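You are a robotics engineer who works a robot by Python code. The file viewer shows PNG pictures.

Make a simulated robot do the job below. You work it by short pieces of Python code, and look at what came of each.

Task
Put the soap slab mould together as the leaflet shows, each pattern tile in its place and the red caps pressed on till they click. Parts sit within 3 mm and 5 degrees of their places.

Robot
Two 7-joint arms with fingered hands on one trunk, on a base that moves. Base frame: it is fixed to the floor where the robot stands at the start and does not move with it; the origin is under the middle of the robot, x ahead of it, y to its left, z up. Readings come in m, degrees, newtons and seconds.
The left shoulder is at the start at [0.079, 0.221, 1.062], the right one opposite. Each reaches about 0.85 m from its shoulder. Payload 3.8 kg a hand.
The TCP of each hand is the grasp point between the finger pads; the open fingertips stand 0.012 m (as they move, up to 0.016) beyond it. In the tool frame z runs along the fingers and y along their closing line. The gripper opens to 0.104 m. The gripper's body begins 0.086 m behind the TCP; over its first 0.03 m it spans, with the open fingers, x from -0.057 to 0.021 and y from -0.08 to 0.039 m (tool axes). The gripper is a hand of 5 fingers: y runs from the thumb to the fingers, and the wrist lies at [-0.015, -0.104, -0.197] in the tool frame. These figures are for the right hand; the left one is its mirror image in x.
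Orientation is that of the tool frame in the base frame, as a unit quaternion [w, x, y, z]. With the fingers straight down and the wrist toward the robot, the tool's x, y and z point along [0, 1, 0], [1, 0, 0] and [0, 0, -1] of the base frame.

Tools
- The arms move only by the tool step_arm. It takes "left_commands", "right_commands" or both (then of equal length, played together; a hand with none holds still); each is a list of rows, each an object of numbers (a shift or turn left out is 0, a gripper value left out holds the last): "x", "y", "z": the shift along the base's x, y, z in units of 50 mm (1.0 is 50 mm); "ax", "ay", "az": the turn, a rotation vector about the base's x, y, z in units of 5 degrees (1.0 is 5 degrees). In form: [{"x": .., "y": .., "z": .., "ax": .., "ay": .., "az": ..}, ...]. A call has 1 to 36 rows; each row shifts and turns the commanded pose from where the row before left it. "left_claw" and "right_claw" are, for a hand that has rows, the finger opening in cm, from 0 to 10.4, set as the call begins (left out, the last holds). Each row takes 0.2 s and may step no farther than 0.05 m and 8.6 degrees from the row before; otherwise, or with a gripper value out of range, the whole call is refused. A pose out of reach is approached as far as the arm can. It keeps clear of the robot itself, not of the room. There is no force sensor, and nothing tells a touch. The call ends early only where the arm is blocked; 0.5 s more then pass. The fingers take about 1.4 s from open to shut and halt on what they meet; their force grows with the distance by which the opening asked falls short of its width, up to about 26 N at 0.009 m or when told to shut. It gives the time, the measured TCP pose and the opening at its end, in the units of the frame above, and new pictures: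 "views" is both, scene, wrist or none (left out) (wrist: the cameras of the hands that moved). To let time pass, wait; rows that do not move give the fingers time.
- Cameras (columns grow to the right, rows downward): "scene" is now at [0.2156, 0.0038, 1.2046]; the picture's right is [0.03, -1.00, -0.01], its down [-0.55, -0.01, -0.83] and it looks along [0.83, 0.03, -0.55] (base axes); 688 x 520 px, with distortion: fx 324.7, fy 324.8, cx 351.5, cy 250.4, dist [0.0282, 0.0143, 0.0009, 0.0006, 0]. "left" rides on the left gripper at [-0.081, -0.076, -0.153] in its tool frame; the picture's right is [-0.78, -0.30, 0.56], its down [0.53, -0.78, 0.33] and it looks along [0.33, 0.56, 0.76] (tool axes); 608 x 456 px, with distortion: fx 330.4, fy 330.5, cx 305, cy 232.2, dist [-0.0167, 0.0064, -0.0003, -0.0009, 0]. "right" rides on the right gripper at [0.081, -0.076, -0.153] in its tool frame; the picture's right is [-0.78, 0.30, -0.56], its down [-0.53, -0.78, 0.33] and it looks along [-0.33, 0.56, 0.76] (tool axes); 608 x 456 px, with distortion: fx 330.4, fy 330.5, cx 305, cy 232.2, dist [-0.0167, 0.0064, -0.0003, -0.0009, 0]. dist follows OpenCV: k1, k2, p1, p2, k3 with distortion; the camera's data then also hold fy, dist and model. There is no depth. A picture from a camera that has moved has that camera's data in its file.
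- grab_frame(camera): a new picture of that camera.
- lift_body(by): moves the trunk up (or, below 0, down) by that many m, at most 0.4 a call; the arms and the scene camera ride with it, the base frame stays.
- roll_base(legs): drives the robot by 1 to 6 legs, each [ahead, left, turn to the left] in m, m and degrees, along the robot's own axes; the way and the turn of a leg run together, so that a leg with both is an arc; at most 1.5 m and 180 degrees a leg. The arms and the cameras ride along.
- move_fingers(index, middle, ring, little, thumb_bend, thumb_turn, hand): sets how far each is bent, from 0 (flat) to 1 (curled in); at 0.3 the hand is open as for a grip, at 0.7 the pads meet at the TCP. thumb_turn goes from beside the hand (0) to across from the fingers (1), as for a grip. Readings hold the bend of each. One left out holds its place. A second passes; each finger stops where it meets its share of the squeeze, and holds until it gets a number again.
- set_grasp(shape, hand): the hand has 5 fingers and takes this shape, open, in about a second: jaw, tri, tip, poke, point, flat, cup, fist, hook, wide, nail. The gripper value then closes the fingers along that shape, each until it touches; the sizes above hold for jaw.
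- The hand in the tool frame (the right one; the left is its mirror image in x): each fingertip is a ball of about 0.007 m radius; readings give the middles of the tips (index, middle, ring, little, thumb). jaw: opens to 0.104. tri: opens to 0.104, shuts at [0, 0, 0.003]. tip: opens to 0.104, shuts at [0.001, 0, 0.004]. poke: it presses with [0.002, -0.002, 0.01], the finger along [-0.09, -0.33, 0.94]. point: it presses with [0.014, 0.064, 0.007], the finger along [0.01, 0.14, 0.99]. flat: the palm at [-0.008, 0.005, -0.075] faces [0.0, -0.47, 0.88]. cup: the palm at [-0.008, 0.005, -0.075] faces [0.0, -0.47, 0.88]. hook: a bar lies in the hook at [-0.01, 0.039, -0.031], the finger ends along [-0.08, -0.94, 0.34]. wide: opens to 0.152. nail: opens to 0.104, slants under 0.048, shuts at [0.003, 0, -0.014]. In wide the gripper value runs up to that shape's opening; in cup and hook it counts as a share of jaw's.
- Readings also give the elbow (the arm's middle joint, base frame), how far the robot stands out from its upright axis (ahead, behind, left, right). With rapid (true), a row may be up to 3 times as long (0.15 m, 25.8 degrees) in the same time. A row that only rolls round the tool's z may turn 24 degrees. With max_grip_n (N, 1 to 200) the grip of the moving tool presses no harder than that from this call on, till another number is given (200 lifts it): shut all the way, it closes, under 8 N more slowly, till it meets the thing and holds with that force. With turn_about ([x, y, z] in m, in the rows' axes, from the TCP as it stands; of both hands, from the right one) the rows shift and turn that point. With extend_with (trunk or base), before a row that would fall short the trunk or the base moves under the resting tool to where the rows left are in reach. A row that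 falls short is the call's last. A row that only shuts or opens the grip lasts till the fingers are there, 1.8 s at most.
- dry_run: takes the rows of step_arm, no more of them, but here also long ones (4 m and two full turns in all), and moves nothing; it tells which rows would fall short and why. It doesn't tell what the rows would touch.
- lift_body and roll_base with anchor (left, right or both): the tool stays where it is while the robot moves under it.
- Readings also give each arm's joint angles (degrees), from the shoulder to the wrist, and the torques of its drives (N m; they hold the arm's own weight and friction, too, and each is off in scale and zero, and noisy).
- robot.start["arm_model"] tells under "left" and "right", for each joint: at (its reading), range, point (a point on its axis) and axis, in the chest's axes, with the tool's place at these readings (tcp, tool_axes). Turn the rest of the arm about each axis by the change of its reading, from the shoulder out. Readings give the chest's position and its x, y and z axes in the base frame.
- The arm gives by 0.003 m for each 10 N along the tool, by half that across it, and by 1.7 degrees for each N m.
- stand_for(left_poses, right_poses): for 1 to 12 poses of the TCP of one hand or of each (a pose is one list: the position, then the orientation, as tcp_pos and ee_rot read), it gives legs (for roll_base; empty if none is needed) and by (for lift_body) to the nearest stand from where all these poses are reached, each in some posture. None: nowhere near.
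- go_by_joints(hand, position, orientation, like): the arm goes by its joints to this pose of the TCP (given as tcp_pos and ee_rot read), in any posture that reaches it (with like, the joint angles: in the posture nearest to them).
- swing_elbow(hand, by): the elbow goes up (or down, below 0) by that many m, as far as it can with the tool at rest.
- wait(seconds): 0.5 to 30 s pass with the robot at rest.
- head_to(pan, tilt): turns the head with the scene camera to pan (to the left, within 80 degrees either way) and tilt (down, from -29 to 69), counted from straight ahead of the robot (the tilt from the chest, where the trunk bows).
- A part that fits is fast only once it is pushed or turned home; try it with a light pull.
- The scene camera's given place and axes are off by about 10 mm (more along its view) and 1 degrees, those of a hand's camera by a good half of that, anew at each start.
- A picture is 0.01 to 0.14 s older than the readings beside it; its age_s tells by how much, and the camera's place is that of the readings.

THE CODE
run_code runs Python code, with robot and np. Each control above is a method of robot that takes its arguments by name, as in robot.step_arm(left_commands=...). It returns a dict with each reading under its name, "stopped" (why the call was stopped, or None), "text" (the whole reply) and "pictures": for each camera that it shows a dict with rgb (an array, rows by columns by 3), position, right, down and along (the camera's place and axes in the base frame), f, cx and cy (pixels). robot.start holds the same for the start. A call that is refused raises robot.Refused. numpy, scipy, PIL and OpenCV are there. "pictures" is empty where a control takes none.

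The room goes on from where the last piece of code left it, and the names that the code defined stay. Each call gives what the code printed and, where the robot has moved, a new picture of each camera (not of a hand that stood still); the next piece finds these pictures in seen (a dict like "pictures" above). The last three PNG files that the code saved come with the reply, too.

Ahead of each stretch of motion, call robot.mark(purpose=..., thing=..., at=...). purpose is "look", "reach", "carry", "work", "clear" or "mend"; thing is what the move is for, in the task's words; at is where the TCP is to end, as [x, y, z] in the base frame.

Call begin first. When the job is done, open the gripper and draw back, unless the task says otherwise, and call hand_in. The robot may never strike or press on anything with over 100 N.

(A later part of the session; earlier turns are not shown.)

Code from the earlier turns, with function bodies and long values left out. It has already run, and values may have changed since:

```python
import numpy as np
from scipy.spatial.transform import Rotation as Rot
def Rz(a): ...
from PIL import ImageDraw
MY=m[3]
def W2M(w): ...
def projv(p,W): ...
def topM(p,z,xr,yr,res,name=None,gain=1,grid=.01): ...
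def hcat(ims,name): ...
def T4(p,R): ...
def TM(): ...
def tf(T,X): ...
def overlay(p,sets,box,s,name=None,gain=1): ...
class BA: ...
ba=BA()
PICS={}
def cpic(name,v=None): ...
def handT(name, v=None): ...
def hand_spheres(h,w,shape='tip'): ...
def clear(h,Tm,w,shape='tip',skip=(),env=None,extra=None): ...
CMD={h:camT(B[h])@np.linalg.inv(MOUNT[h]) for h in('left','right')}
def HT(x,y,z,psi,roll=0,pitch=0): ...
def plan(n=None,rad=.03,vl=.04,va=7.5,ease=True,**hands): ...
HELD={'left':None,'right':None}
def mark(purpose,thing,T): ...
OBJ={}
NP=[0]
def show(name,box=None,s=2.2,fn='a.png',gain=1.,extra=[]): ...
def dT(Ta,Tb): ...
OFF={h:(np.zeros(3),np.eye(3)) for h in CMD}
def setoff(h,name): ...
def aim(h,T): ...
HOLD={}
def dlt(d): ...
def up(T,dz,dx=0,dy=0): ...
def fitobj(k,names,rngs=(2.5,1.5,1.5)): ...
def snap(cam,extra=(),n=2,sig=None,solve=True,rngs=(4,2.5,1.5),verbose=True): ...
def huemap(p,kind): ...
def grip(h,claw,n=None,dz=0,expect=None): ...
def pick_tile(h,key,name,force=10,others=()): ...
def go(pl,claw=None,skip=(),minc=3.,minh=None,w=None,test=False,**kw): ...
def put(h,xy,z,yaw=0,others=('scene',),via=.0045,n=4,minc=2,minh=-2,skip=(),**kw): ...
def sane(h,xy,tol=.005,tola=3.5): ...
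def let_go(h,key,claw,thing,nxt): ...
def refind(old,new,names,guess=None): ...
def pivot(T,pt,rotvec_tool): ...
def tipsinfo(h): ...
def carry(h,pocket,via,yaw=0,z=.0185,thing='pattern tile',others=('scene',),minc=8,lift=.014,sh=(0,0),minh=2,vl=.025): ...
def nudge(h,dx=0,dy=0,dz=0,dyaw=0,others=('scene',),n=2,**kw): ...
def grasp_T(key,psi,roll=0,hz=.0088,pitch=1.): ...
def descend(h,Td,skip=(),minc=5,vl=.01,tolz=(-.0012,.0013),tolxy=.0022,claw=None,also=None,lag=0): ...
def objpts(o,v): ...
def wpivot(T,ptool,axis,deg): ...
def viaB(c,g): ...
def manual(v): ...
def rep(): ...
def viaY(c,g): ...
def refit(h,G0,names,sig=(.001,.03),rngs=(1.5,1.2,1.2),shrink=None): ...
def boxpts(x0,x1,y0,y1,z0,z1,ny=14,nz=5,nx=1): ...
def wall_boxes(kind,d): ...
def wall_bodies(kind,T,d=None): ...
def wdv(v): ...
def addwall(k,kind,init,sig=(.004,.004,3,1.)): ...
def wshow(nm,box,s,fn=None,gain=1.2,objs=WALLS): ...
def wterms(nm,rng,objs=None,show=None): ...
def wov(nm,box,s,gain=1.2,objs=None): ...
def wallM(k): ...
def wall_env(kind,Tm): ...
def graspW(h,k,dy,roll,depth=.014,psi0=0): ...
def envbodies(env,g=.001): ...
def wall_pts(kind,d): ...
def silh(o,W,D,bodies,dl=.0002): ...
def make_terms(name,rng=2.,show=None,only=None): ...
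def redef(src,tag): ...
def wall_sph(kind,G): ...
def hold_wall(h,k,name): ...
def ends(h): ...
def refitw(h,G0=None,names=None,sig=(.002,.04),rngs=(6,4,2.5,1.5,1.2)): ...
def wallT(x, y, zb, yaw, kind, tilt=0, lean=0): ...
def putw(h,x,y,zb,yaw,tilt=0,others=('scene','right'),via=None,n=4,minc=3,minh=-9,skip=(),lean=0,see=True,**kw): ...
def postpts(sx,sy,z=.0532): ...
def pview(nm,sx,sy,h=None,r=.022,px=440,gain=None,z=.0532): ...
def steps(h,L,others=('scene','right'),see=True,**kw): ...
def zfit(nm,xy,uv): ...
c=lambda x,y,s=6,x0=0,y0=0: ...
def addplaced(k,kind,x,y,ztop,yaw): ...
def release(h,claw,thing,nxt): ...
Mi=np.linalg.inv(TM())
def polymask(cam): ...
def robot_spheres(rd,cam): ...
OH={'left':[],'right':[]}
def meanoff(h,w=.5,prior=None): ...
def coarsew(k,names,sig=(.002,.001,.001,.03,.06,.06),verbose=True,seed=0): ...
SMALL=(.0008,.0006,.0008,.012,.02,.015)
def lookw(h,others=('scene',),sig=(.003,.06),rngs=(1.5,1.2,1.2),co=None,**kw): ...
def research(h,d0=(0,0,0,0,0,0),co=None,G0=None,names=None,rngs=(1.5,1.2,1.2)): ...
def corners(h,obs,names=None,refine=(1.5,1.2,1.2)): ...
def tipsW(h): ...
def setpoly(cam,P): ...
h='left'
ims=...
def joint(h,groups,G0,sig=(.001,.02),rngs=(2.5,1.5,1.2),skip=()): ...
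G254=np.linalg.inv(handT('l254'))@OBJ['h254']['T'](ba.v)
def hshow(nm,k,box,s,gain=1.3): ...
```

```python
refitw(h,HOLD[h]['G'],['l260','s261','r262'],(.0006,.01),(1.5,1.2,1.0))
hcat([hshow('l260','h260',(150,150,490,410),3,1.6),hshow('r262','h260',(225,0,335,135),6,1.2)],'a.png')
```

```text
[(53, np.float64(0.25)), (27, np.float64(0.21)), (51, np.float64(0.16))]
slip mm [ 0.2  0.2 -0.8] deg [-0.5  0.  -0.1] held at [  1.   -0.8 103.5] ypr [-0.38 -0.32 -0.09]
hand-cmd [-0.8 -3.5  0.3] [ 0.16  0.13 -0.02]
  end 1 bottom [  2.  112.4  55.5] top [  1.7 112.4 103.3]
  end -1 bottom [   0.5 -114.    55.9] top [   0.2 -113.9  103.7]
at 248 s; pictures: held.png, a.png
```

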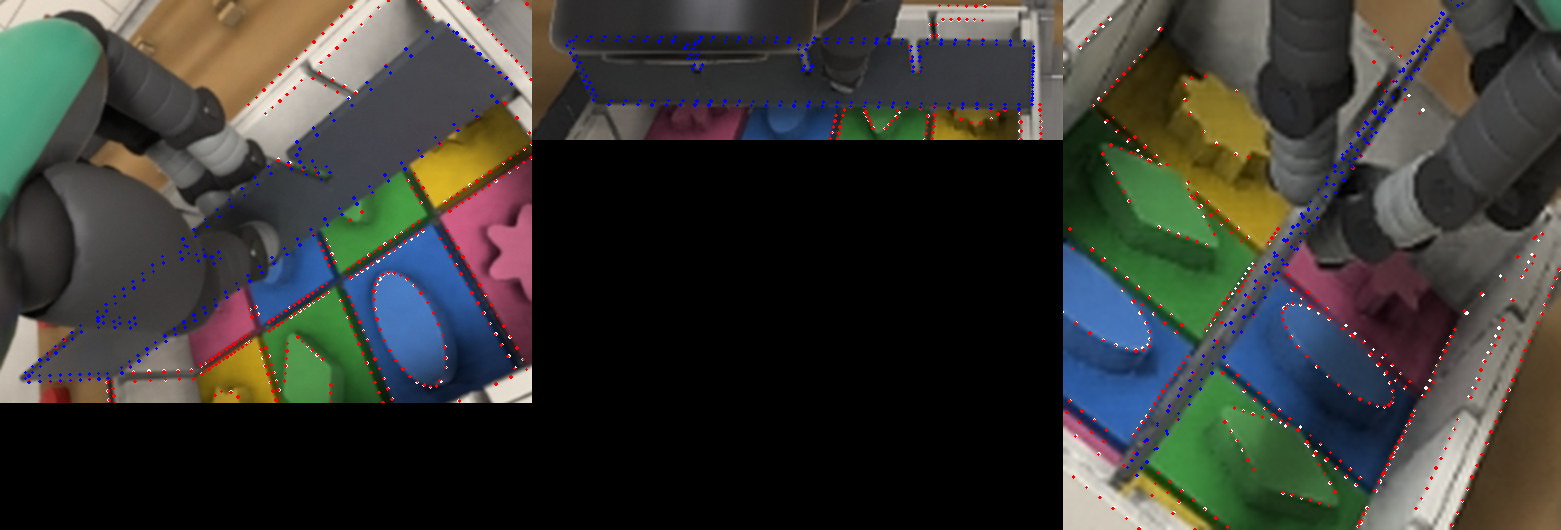

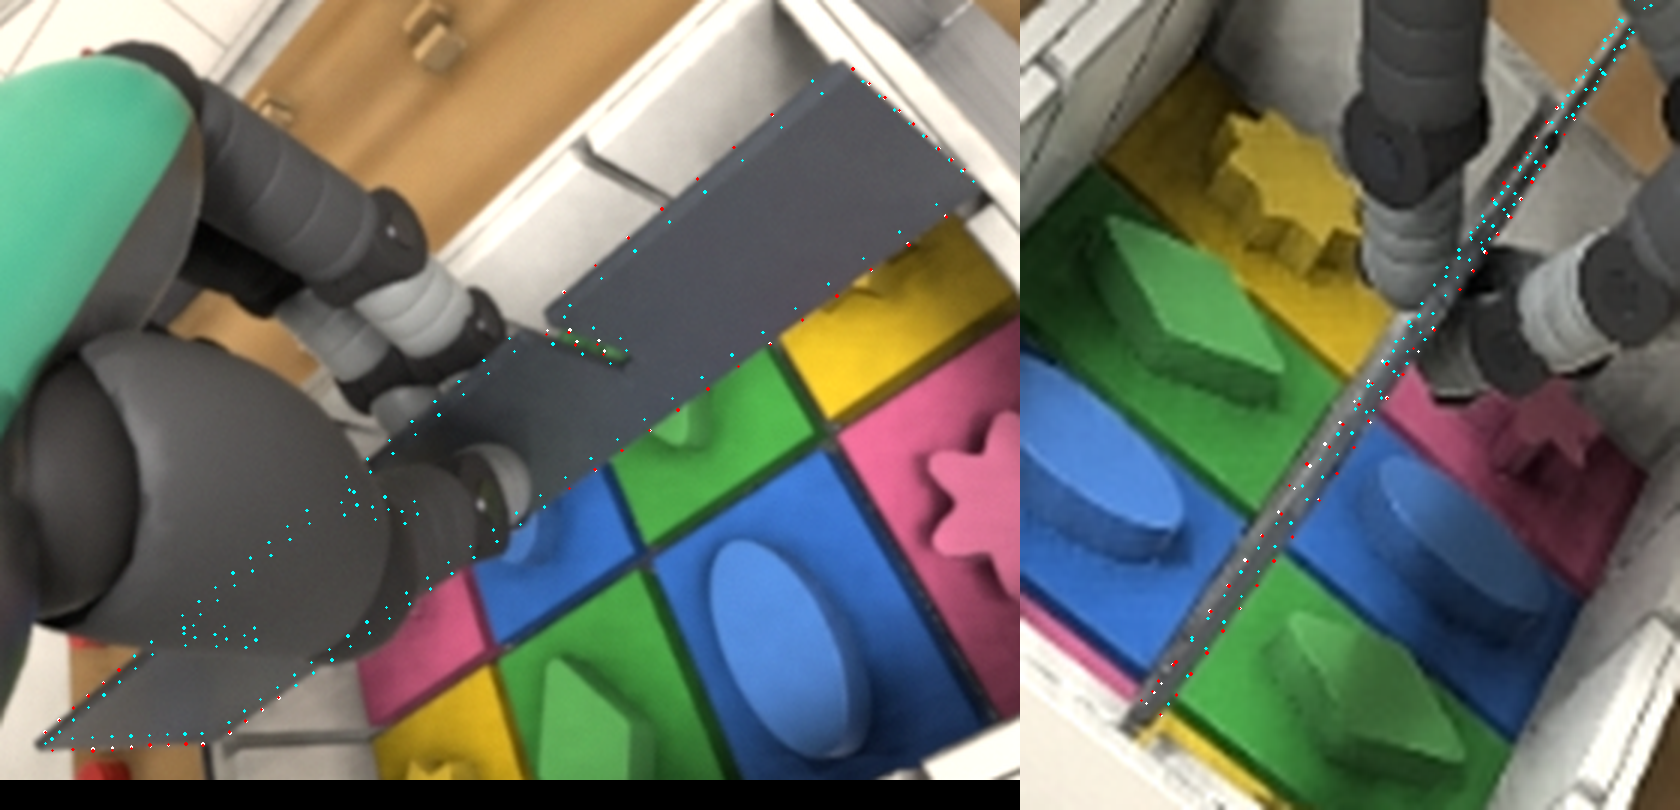

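```python
hn=steps(h,[(-.5,.4,-.3,.32),(-.5,.3,-.5,.3)],sig=(.0006,.012),rngs=(2,1.5,1.2));tipsW(h)
k='h'+hn[1:];ns=HOLD[h]['names'];hcat([hshow(ns[0],k,(150,150,490,410),3,1.6),hshow(ns[2],k,(225,0,335,135),6,1.2)],'held.png')
```

```text
left t 248.8 M [ -0.4 -22.6  87.4] err [-1.5 -2.9  0.1] [ 0.29 -0.2  -0.27] open 0.0 elbow [-149.  289.  270.] q [117.3, 44.8, -90.3, 133.5, 60.8, -96.9, 81.8] chest z 1.0722
l263 n 533 med 0.2 e [ 0.   0.6 -0.2  1.5 -0.4 -2. ]
s264 n 561 med 0.15 e [ 0.4 -0.2  0.1 -0.3 -1.2 -0.3]
r265 n 781 med 0.16 e [-0.5 -0.4  0.2  1.5  1.2 -1. ]
  l263 held pts 53 0.13
  s264 held pts 25 0.34
  r265 held pts 52 0.17
slip mm [ 0.1 -0.  -0.1] deg [-0.1  0.  -0. ] sd [0.08 0.06 0.13] [0.08 0.1  0.04]
held at [ -0.1   0.7 102.6] ypr [ 0.11 -0.78 -0.21]
hand-cmd [-0.9 -2.7  0.3] [ 0.13 -0.34 -0.1 ]
  end 1 bottom [  0.3 113.7  54.4] top [ -0.3 113.8 102.2]
  end -1 bottom [   0.8 -112.7   55.3] top [   0.1 -112.5  103. ]
tips in part frame [[6.1, -29.8, -20.3], [6.1, -14.0, -16.9], [-7.9, -22.5, -19.0]] open 0.0
at 249 s; pictures: scene, held.png
```

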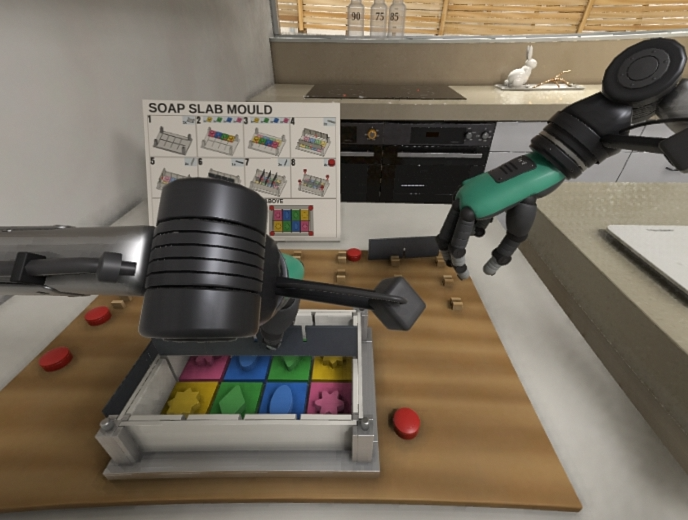

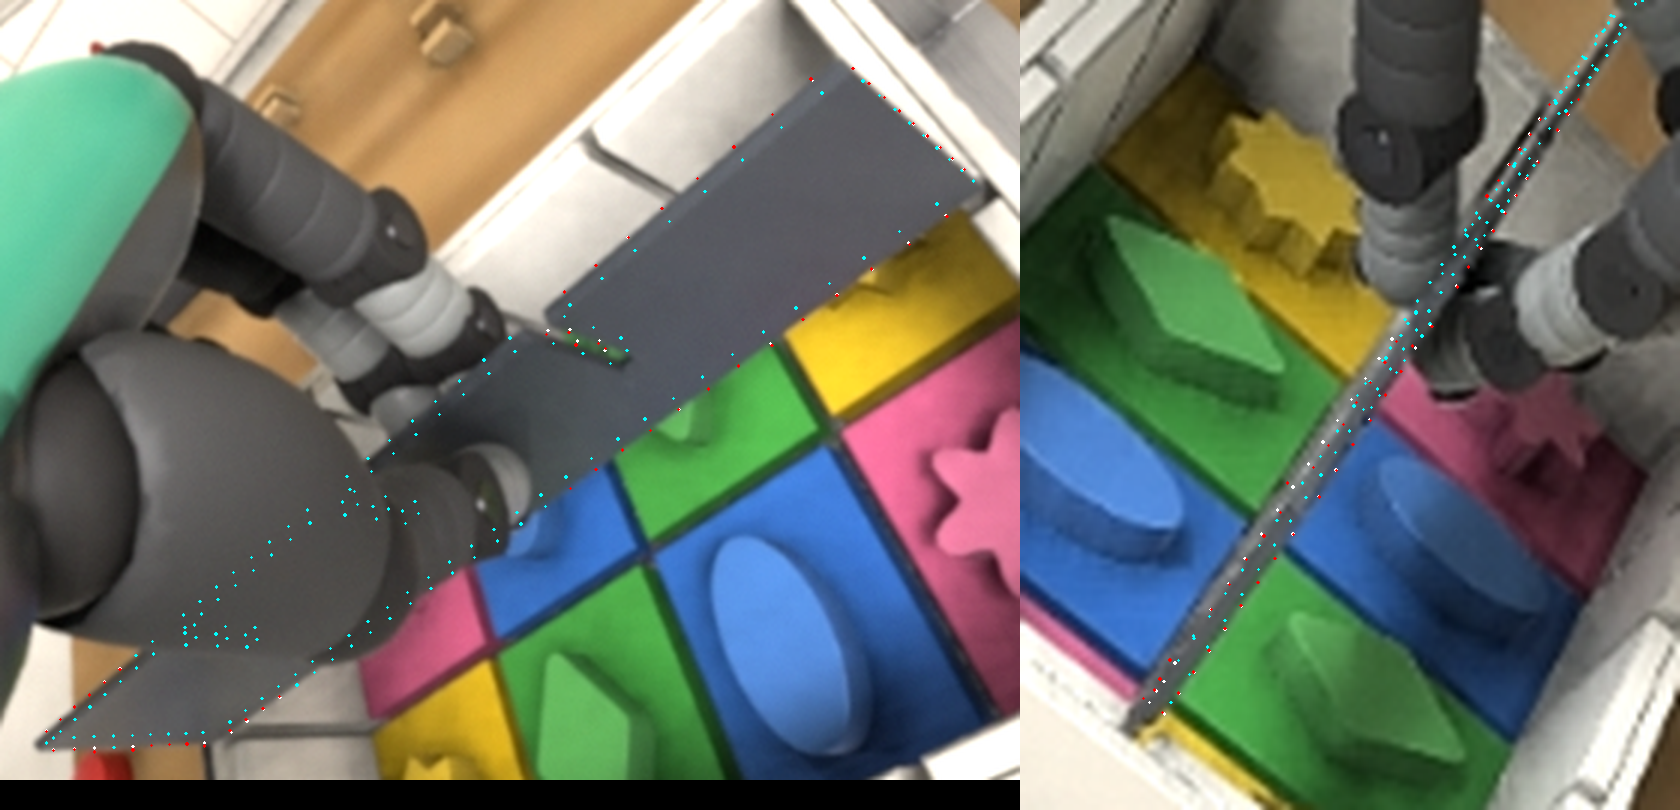

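```python
hn=steps(h,[(-.4,-.2,-1.3,.05),(-.2,-.1,-1.5),(0,0,-1.5),(0,0,-1.7)],sig=(.0008,.015),rngs=(2.5,1.5,1.2));tipsW(h)
k='h'+hn[1:];ns=HOLD[h]['names'];hcat([hshow(ns[0],k,(150,150,490,410),3,1.6),hshow(ns[2],k,(225,0,335,135),6,1.2)],'held.png')
```

```text
left t 249.8 M [ -0.1 -22.7  81.6] err [-0.6 -2.7  0.3] [ 0.29 -0.2  -0.32] open 0.0 elbow [-149.  290.  263.] q [116.6, 44.9, -90.9, 133.9, 59.8, -96.7, 82.2] chest z 1.0722
l266 n 548 med 0.22 e [ 0.  -0.3  0.   1.9  0.5 -2.9]
s267 n 502 med 0.16 e [ 0.5 -0.1  0.1 -0.1 -1.3 -0.1]
r268 n 768 med 0.18 e [-0.6 -0.4  0.2  1.4  1.2 -1.2]
  l266 held pts 52 0.21
  s267 held pts 22 0.26
  r268 held pts 51 0.31
slip mm [-0.2  0.   0.2] deg [-0.   0.2  0.3] sd [0.08 0.06 0.14] [0.08 0.1  0.04]
held at [-1.   0.8 96.5] ypr [ 0.36 -0.61 -0.27]
hand-cmd [-0.9 -2.3  0. ] [ 0.12 -0.34 -0.2 ]
  end 1 bottom [ -1.2 113.8  48.2] top [ -1.7 114.   96. ]
  end -1 bottom [   0.3 -112.6   49.2] top [  -0.2 -112.4   97. ]
tips in part frame [[6.2, -29.9, -20.5], [6.3, -14.0, -17.0], [-7.7, -22.5, -19.2]] open 0.0
at 250 s; pictures: scene, left, held.png
```

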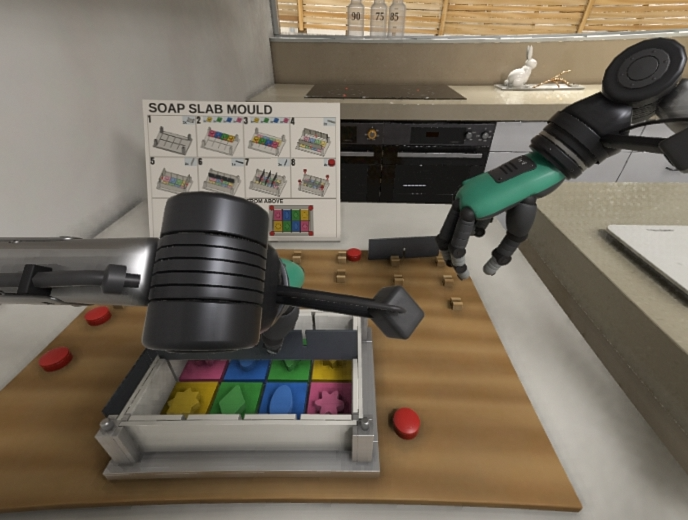

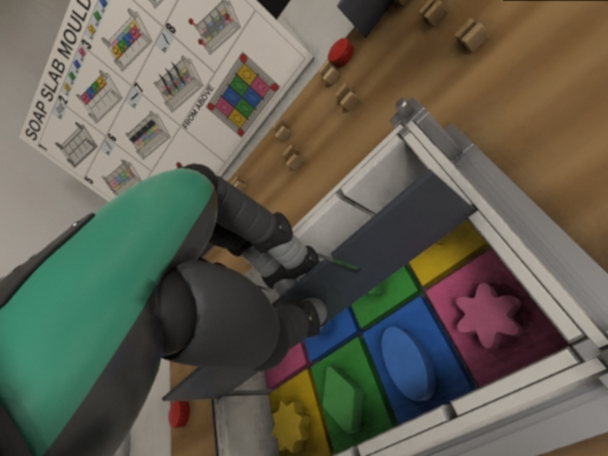

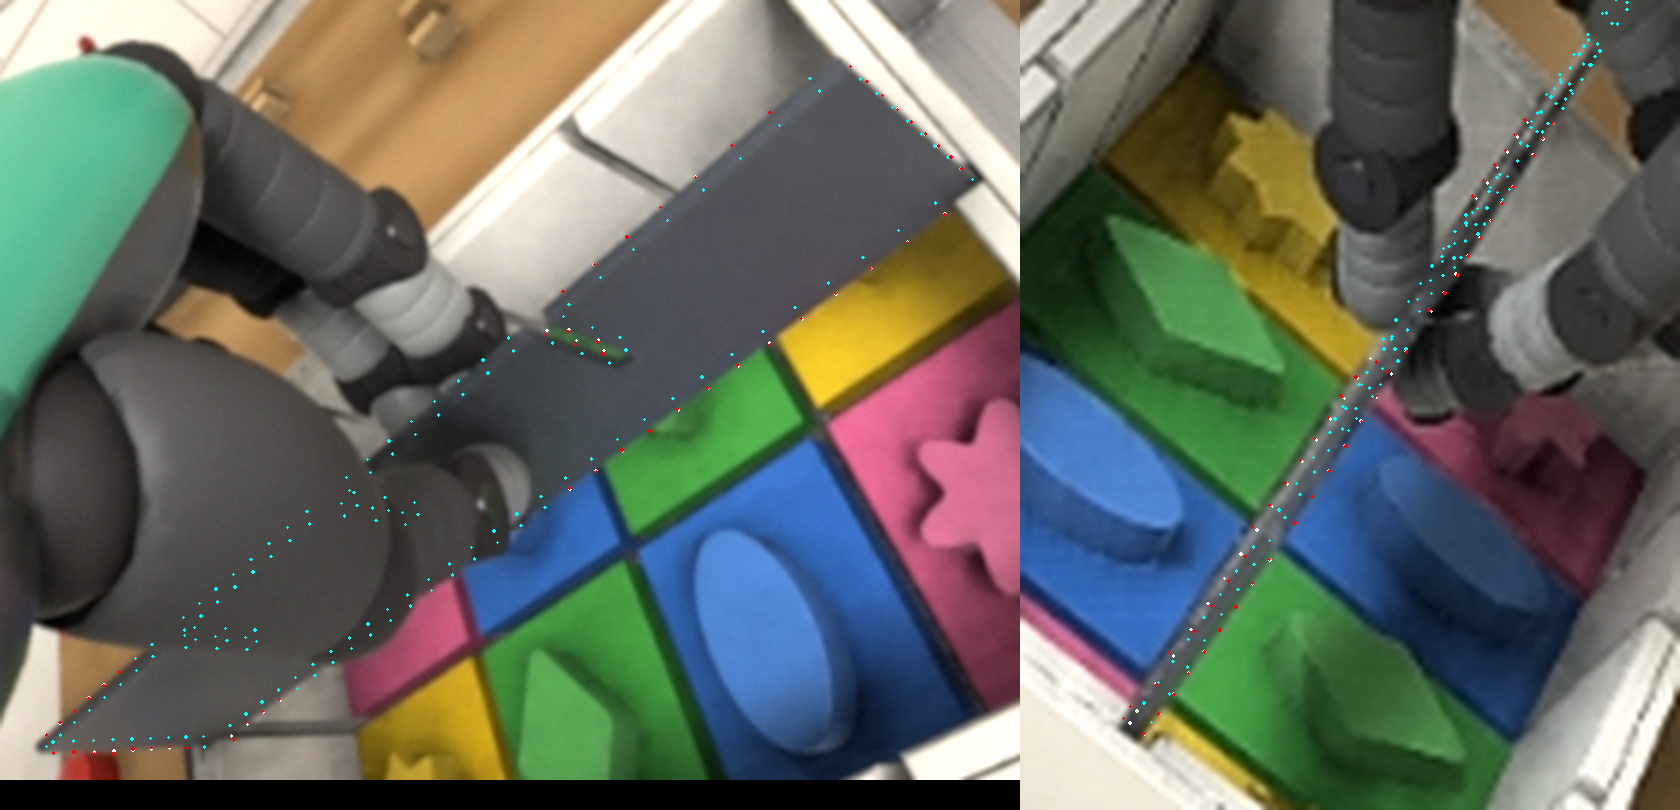

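```python
hn=steps(h,[(.2,-.2,-3,0,0,.2),(.2,-.2,-6,0,0,.2),(0,0,-8),(0,0,-8),(0,0,-7),(0,0,-5),(0,0,-2.5)],sig=(.0008,.015),rngs=(2.5,1.5,1.2));tipsW(h)
k='h'+hn[1:];ns=HOLD[h]['names'];hcat([hshow(ns[0],k,(150,150,490,410),3,1.6),hshow(ns[2],k,(225,0,335,135),6,1.2)],'held.png')
```

```text
left t 251.6 M [  0.  -23.4  41.4] err [-1.1 -3.  -0.4] [ 0.35 -0.19 -0.29] open 0.0 elbow [-143.  289.  248.] q [112.2, 44.8, -94.6, 134.3, 53.5, -94.8, 84.4] chest z 1.0722
l269 n 403 med 0.33 e [ 0.1  0.4  0.6  1.4 -1.2 -4.3]
s270 n 272 med 0.16 e [ 0.7  0.1  0.1  0.5 -1.9 -0.3]
r271 n 662 med 0.17 e [-0.6 -0.6  0.3  0.9  1.5 -1.3]
  l269 held pts 38 0.18
  s270 held pts 8 0.31
  r271 held pts 34 0.2
slip mm [-0.4  0.1  0.7] deg [ 0.  -0.4 -0.3] sd [0.11 0.13 0.17] [0.12 0.11 0.07]
held at [-0.4  0.6 57.4] ypr [ 0.08 -0.36 -0.23]
hand-cmd [-0.8 -2.2 -0.3] [ 0.12 -0.13 -0.23]
  end 1 bottom [ -0.3 113.6   9.1] top [ -0.6 113.8  56.9]
  end -1 bottom [   0.1 -112.8   10. ] top [  -0.2 -112.6   57.8]
tips in part frame [[6.6, -29.9, -21.3], [6.6, -14.1, -17.8], [-7.4, -22.6, -19.9]] open 0.0
at 252 s; pictures: scene, left, held.png
```

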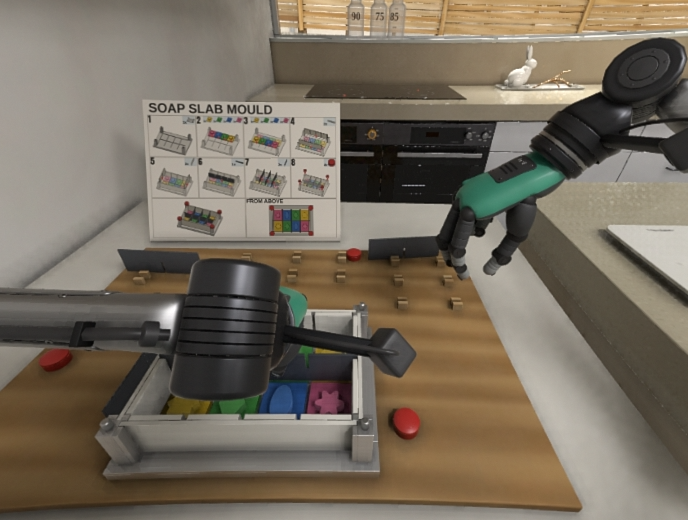

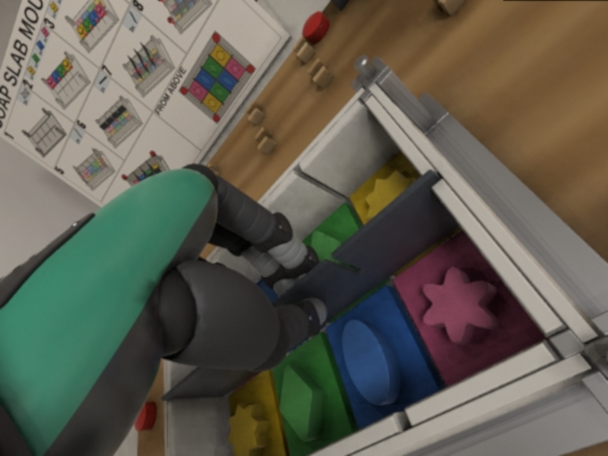

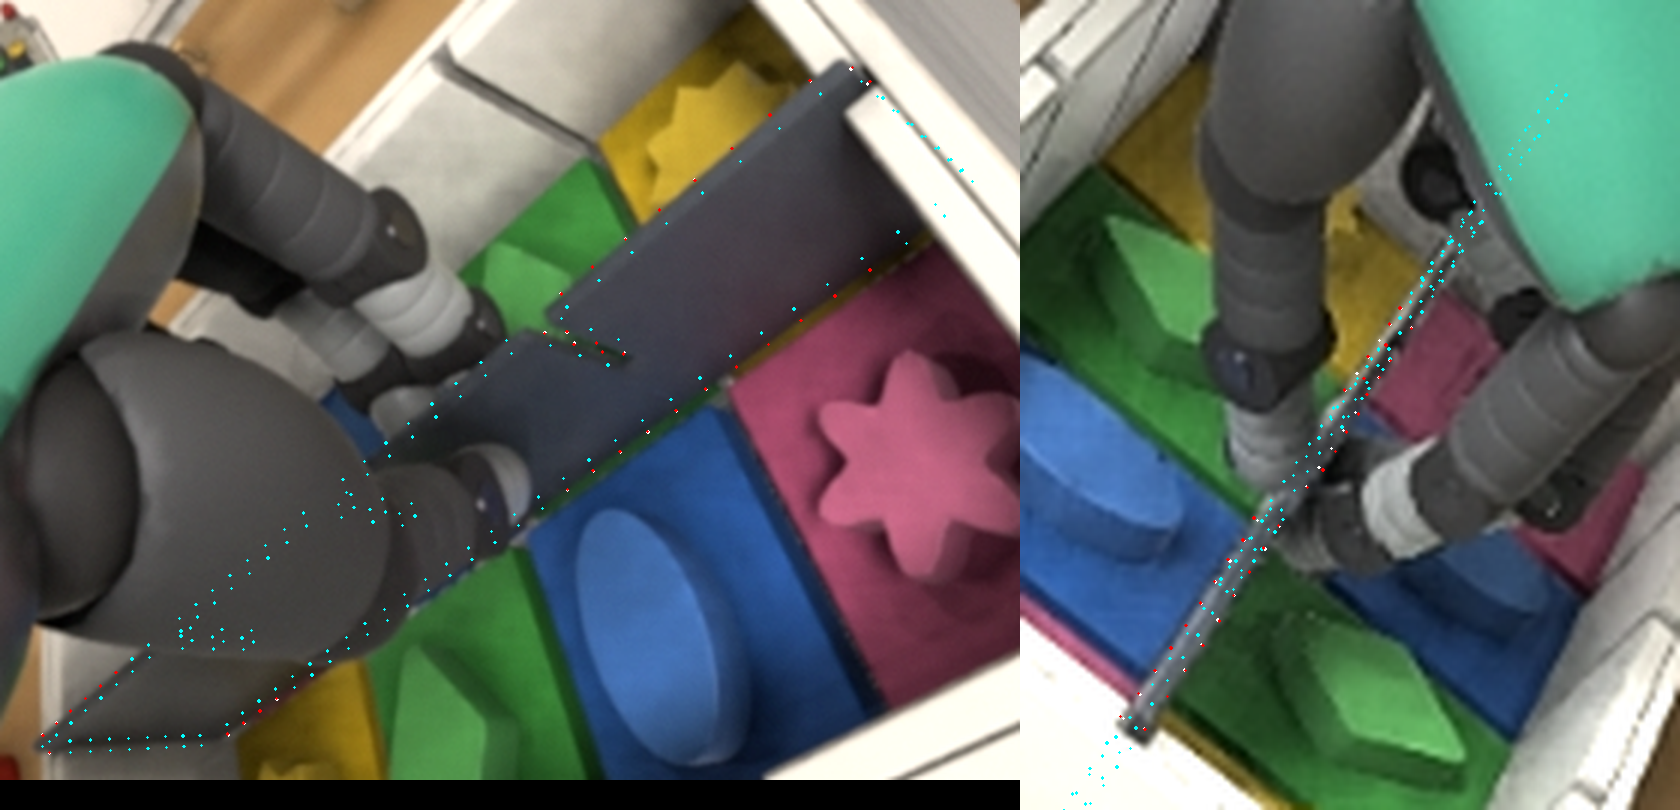

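```python
hn=steps(h,[(0,-.3,-2),(0,-.1,-2),(0,0,-2),(0,0,-2)],sig=(.001,.015),rngs=(3,1.5,1.2));tipsW(h)
k='h'+hn[1:];ns=HOLD[h]['names'];hcat([hshow(ns[0],k,(150,150,490,410),3,1.6),hshow(ns[2],k,(225,0,335,135),6,1.2)],'held.png')
```

```text
left t 252.8 M [  0.3 -24.1  34.6] err [-0.8 -3.3  0.8] [ 0.35 -0.19 -0.29] open 0.0 elbow [-147.  288.  247.] q [113.2, 44.4, -96.3, 134.4, 53.2, -94.0, 85.4] chest z 1.0709
l272 n 386 med 0.27 e [ 0.7  0.5  0.4  3.2 -1.6 -2.6]
s273 n 242 med 0.15 e [ 0.6  0.2 -0.1  0.7 -1.4  0.4]
r274 n 635 med 0.18 e [-0.7 -0.6  0.3  0.9  1.4 -1.2]
  l272 held pts 20 0.13
  s273 held pts 2 0.67
  r274 held pts 31 0.22
slip mm [ 0.5  0.5 -0.4] deg [0.4 0.8 0.3] sd [0.18 0.15 0.25] [0.22 0.2  0.16]
held at [-0.2 -0.1 49.7] ypr [0.32 0.2  0.2 ]
hand-cmd [-1.  -3.   0.4] [ 0.18 -0.38 -0.28]
  end 1 bottom [ -1.  113.2   2.3] top [ -0.8 113.1  50.1]
  end -1 bottom [   0.3 -113.2    1.5] top [   0.4 -113.3   49.3]
tips in part frame [[6.3, -30.6, -20.6], [6.3, -14.7, -17.2], [-7.7, -23.2, -19.5]] open 0.0
at 253 s; pictures: scene, left, held.png
```

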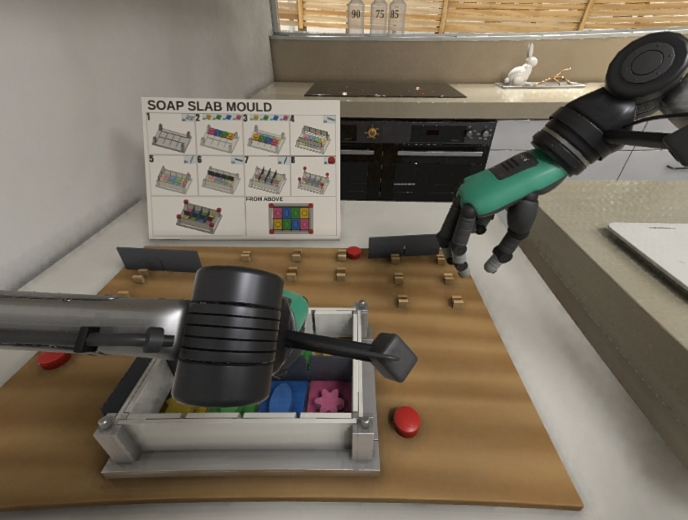

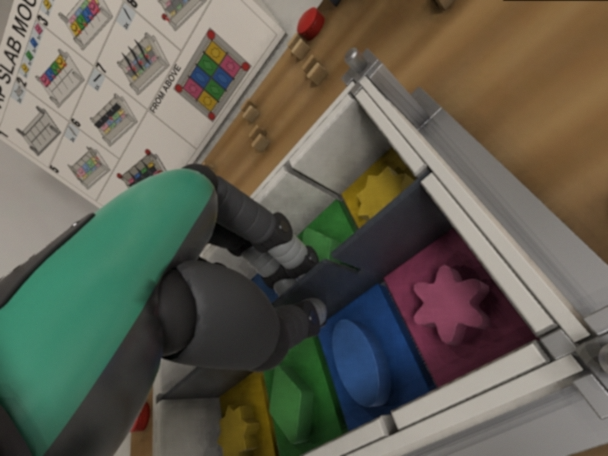

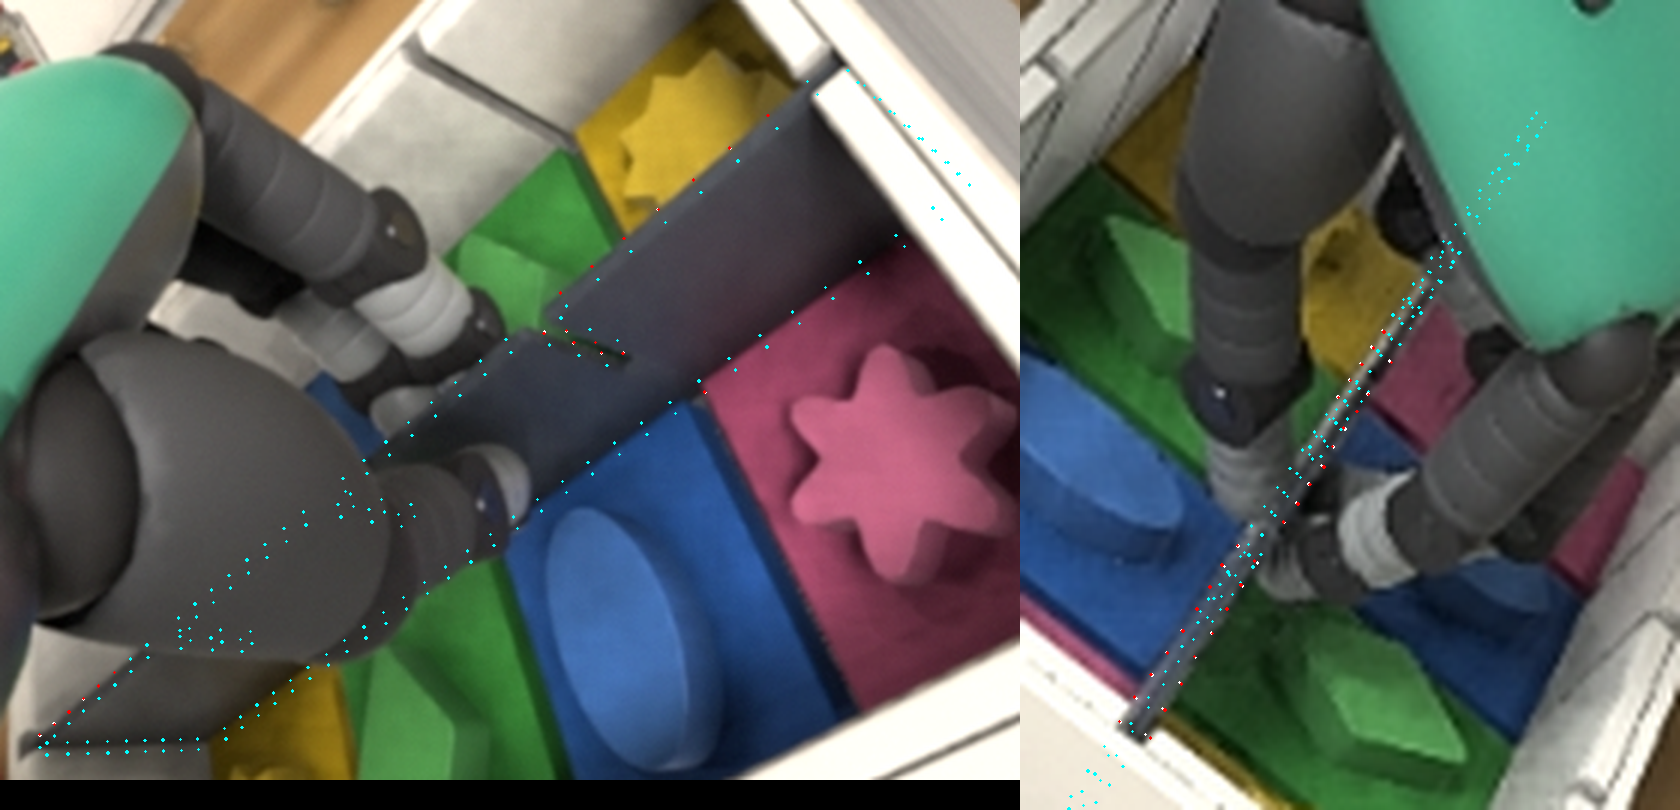

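```python
print(wallM('D1')[:3,3])
for hh,psi0 in(('left',-90),('right',90)):
    for dep in(.008,.011,.014):
        T=graspW(hh,'D1',.025,0,dep,psi0)
        print(hh,dep,(W2M(T[:3,3])*1000).round(1),[(pt,w,clear(hh,Mi@T@T4([0,0,0],Rot.from_euler('x',pt,degrees=True).as_matrix()),w/1e3,'tri',skip=('D1',))[0].item()) for pt in((0,8,14) if hh=='left' else (0,-6)) for w in(3,12)])
```

```text
[0.0199 0.1502 0.0342]
left 0.008 [ -5.1 150.4  26.2] [(0, 3, -4.9), (0, 12, -6.7), (8, 3, -8.1), (8, 12, -9.9), (14, 3, -11.9), (14, 12, -12.2)]
left 0.011 [ -5.1 150.4  23.2] [(0, 3, -6.3), (0, 12, -6.7), (8, 3, -11.0), (8, 12, -11.2), (14, 3, -13.5), (14, 12, -13.5)]
left 0.014 [ -5.1 150.4  20.2] [(0, 3, -9.3), (0, 12, -9.3), (8, 3, -14.0), (8, 12, -14.2), (14, 3, -13.5), (14, 12, -13.5)]
right 0.008 [ -5.1 150.4  26.2] [(0, 3, -0.4), (0, 12, -3.1), (-6, 3, -3.6), (-6, 12, -5.6)]
right 0.011 [ -5.1 150.4  23.2] [(0, 3, -1.7), (0, 12, -3.3), (-6, 3, -6.2), (-6, 12, -7.7)]
right 0.014 [ -5.1 150.4  20.2] [(0, 3, -3.7), (0, 12, -5.6), (-6, 3, -8.3), (-6, 12, -10.3)]
at 253 s; pictures: none, as the robot has not moved
```

```python
def Px(pt): return T4([0,0,0],Rot.from_euler('x',pt,degrees=True).as_matrix())
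for hh,psi0 in(('left',-90),('right',90)):
    for dep in(.008,.011,.014):
        T=graspW(hh,'D1',.025,0,dep,psi0)
        print(hh,dep,[(pt,w,clear(hh,Mi@T@Px(pt),w/1e3,'tri',skip=('D1',))[0].item()) for pt in((-8,-14,-20) if hh=='left' else (6,10,14)) for w in(3,12)])
def sphov(nm,hh,hn,w,box,s,gain=1.3):
    p=cpic(nm);S_=hand_spheres(hh,w,'tri');X=tf(handT(hn),S_[:,:3]);im=overlay(p,[],box,s,None,gain);d=ImageDraw.Draw(im)
    for c,r in zip(X,S_[:,3]):
        if r>.025: continue
        u=projv(p,c);R=r*325/((c-p['position'])@p['along']);x=(u[0]+.5-box[0])*s;y=(u[1]+.5-box[1])*s;d.ellipse([x-R*s,y-R*s,x+R*s,y+R*s],outline='red')
    return im
hcat([sphov('s214','right','r213',.0235,(370,260,510,390),6),sphov('r274','left','l272',.0,(235,0,345,115),7)],'a.png')
```

```text
left 0.008 [(-8, 3, -0.9), (-8, 12, -2.8), (-14, 3, 2.7), (-14, 12, 0.9), (-20, 3, 6.4), (-20, 12, 4.4)]
left 0.011 [(-8, 3, -1.2), (-8, 12, -3.1), (-14, 3, 2.0), (-14, 12, 0.1), (-20, 3, 5.5), (-20, 12, 3.7)]
left 0.014 [(-8, 3, -3.2), (-8, 12, -3.8), (-14, 3, 1.5), (-14, 12, 0.0), (-20, 3, 5.2), (-20, 12, 3.3)]
right 0.008 [(6, 3, 2.6), (6, 12, -0.2), (10, 3, 4.8), (10, 12, 2.0), (14, 3, 7.1), (14, 12, 4.2)]
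right 0.011 [(6, 3, 2.5), (6, 12, -0.3), (10, 3, 4.5), (10, 12, 1.7), (14, 3, 6.6), (14, 12, 3.8)]
right 0.014 [(6, 3, 1.0), (6, 12, -0.9), (10, 3, 4.0), (10, 12, 1.7), (14, 3, 6.6), (14, 12, 3.8)]
at 253 s; pictures: a.png
```

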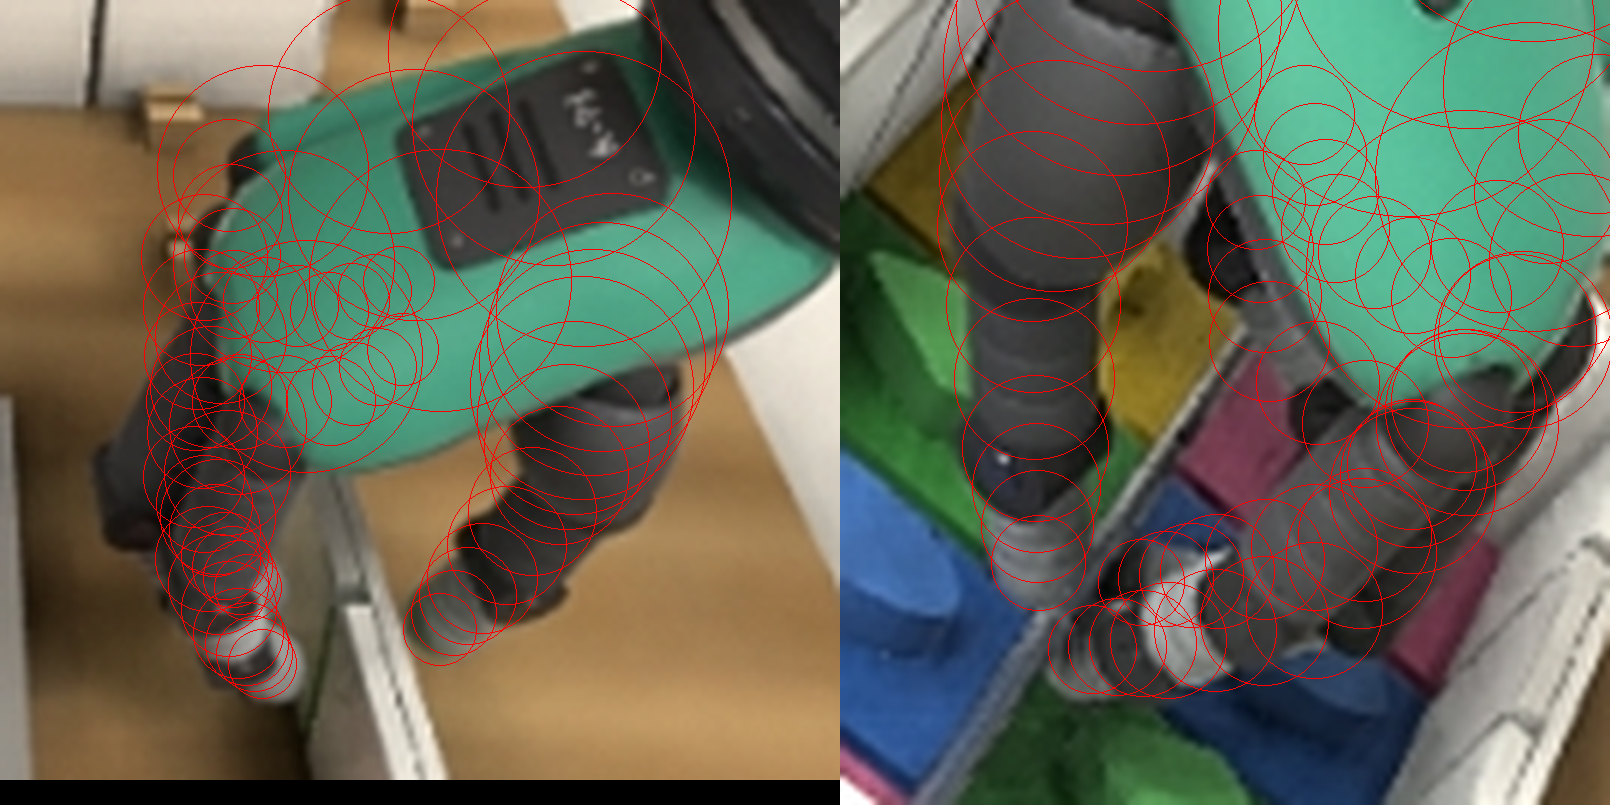

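```python
h='left';Tg=graspW(h,'D2',-.025,8,.015);print(W2M(Tg[:3,3]),clear(h,Mi@Tg,.016,'tri',skip=('D2',)))
release(h,1.6,'long divider',up(CMD[h],.05))
addplaced('DLp','DL',0,0,.0498,.2)
T0=CMD[h];OFF[h]=(Rz(MY)@np.array([-.0003,-.003,-.0004]),np.eye(3))
pl=plan(left=[up(T0,.055),HT(.12,.10,.105,-2,8),HT(.23,.21,.08,-3.6,8),aim(h,up(Tg,.038))],rad=.025,vl=.04)
go({h:pl[h][:3]},minc=2.5)
mark('reach','first short divider',Tg)
go({h:pl[h][3:]},minc=5)
n=snap(h);print(*dT(handT(n),up(Tg,.038)));setoff(h,n)
nr,nsn=snap('right'),snap('scene',n=4)
for k in('DLp','LW1p','LW2p'): fitobj(k,[nr,nsn])
show(n,None,1.6,'a.png',1.5);show(nsn,(90,290,390,480),5,'b.png',1.2)
```

```text
[0.2399 0.2196 0.0192] (np.float64(34.9), 'rackL5')
left t 254.3 M [  0.3 -24.   34.4] err [-0.8 -3.2  0.6] [ 0.35 -0.19 -0.29] open 0.016 elbow [-147.  288.  247.] q [113.1, 44.4, -96.3, 134.4, 53.2, -94.0, 85.4] chest z 1.0709
tips [-0.0083  0.0147  0.0039] [0.0086 0.0148 0.0042] [ 0.0245 -0.007  -0.0585] [-0.0005 -0.0163  0.003 ] [0.64, 0.64, 0.97, 0.97, 0.64, 1.0]
left 3 rows; hand (4.7, 'DLp', 1) load (99, '', 0) 
left t 255.4 M [31.6 10.3 90.6] err [-0.8 -0.7 -2.5] [-0.15  0.12 -0.05] open 0.016 elbow [-171.  313.  264.] q [116.2, 50.9, -90.0, 129.1, 61.4, -91.6, 73.2] chest z 1.0752
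left 9 rows; hand (14.3, 'D2', 9) load (99, '', 0) 
left t 257.5 M [238.9 220.2  57.9] err [-1.3 -2.4  0.4] [ 0.   -0.07 -0.1 ] open 0.016 elbow [-178.  326.  230.] q [107.2, 54.4, -88.7, 77.6, 69.9, -62.5, 23.0] chest z 1.0748
l275 n 36 med 0.12 e [-0.2 -0.6 -0.9 -1.6  1.1  0.3]
[-2.   0.9  0.9] [-0.1  -0.06  0.12]
hand-cmd [-2.3 -2.1  0.5] [-0.1  -0.06  0.12]
r276 n 860 med 0.16 e [-0.2 -0.5  1.1  2.2  0.7 -0.4]
s277 n 935 med 0.15 e [ 0.4 -0.   0.   0.  -0.9  0.5]
DLp [-0.3 -0.4 50.1] [ 0.11 -0.1   0.11] sd [0.1  0.24 0.19] [0.07 0.16 0.18] [np.float64(0.24), np.float64(0.16)]
LW1p [-76.1   0.1  52.5] [180.03   0.21   0.67] sd [0.06 0.97 0.1 ] [0.04 0.09 0.09] [np.float64(0.33), np.float64(0.15)]
LW2p [75.1  0.4 53.2] [ 0.09  0.1  -0.95] sd [0.09 0.14 0.15] [0.07 0.11 0.14] [np.float64(0.08), np.float64(0.18)]
at 258 s; pictures: scene, left, a.png, b.png
```

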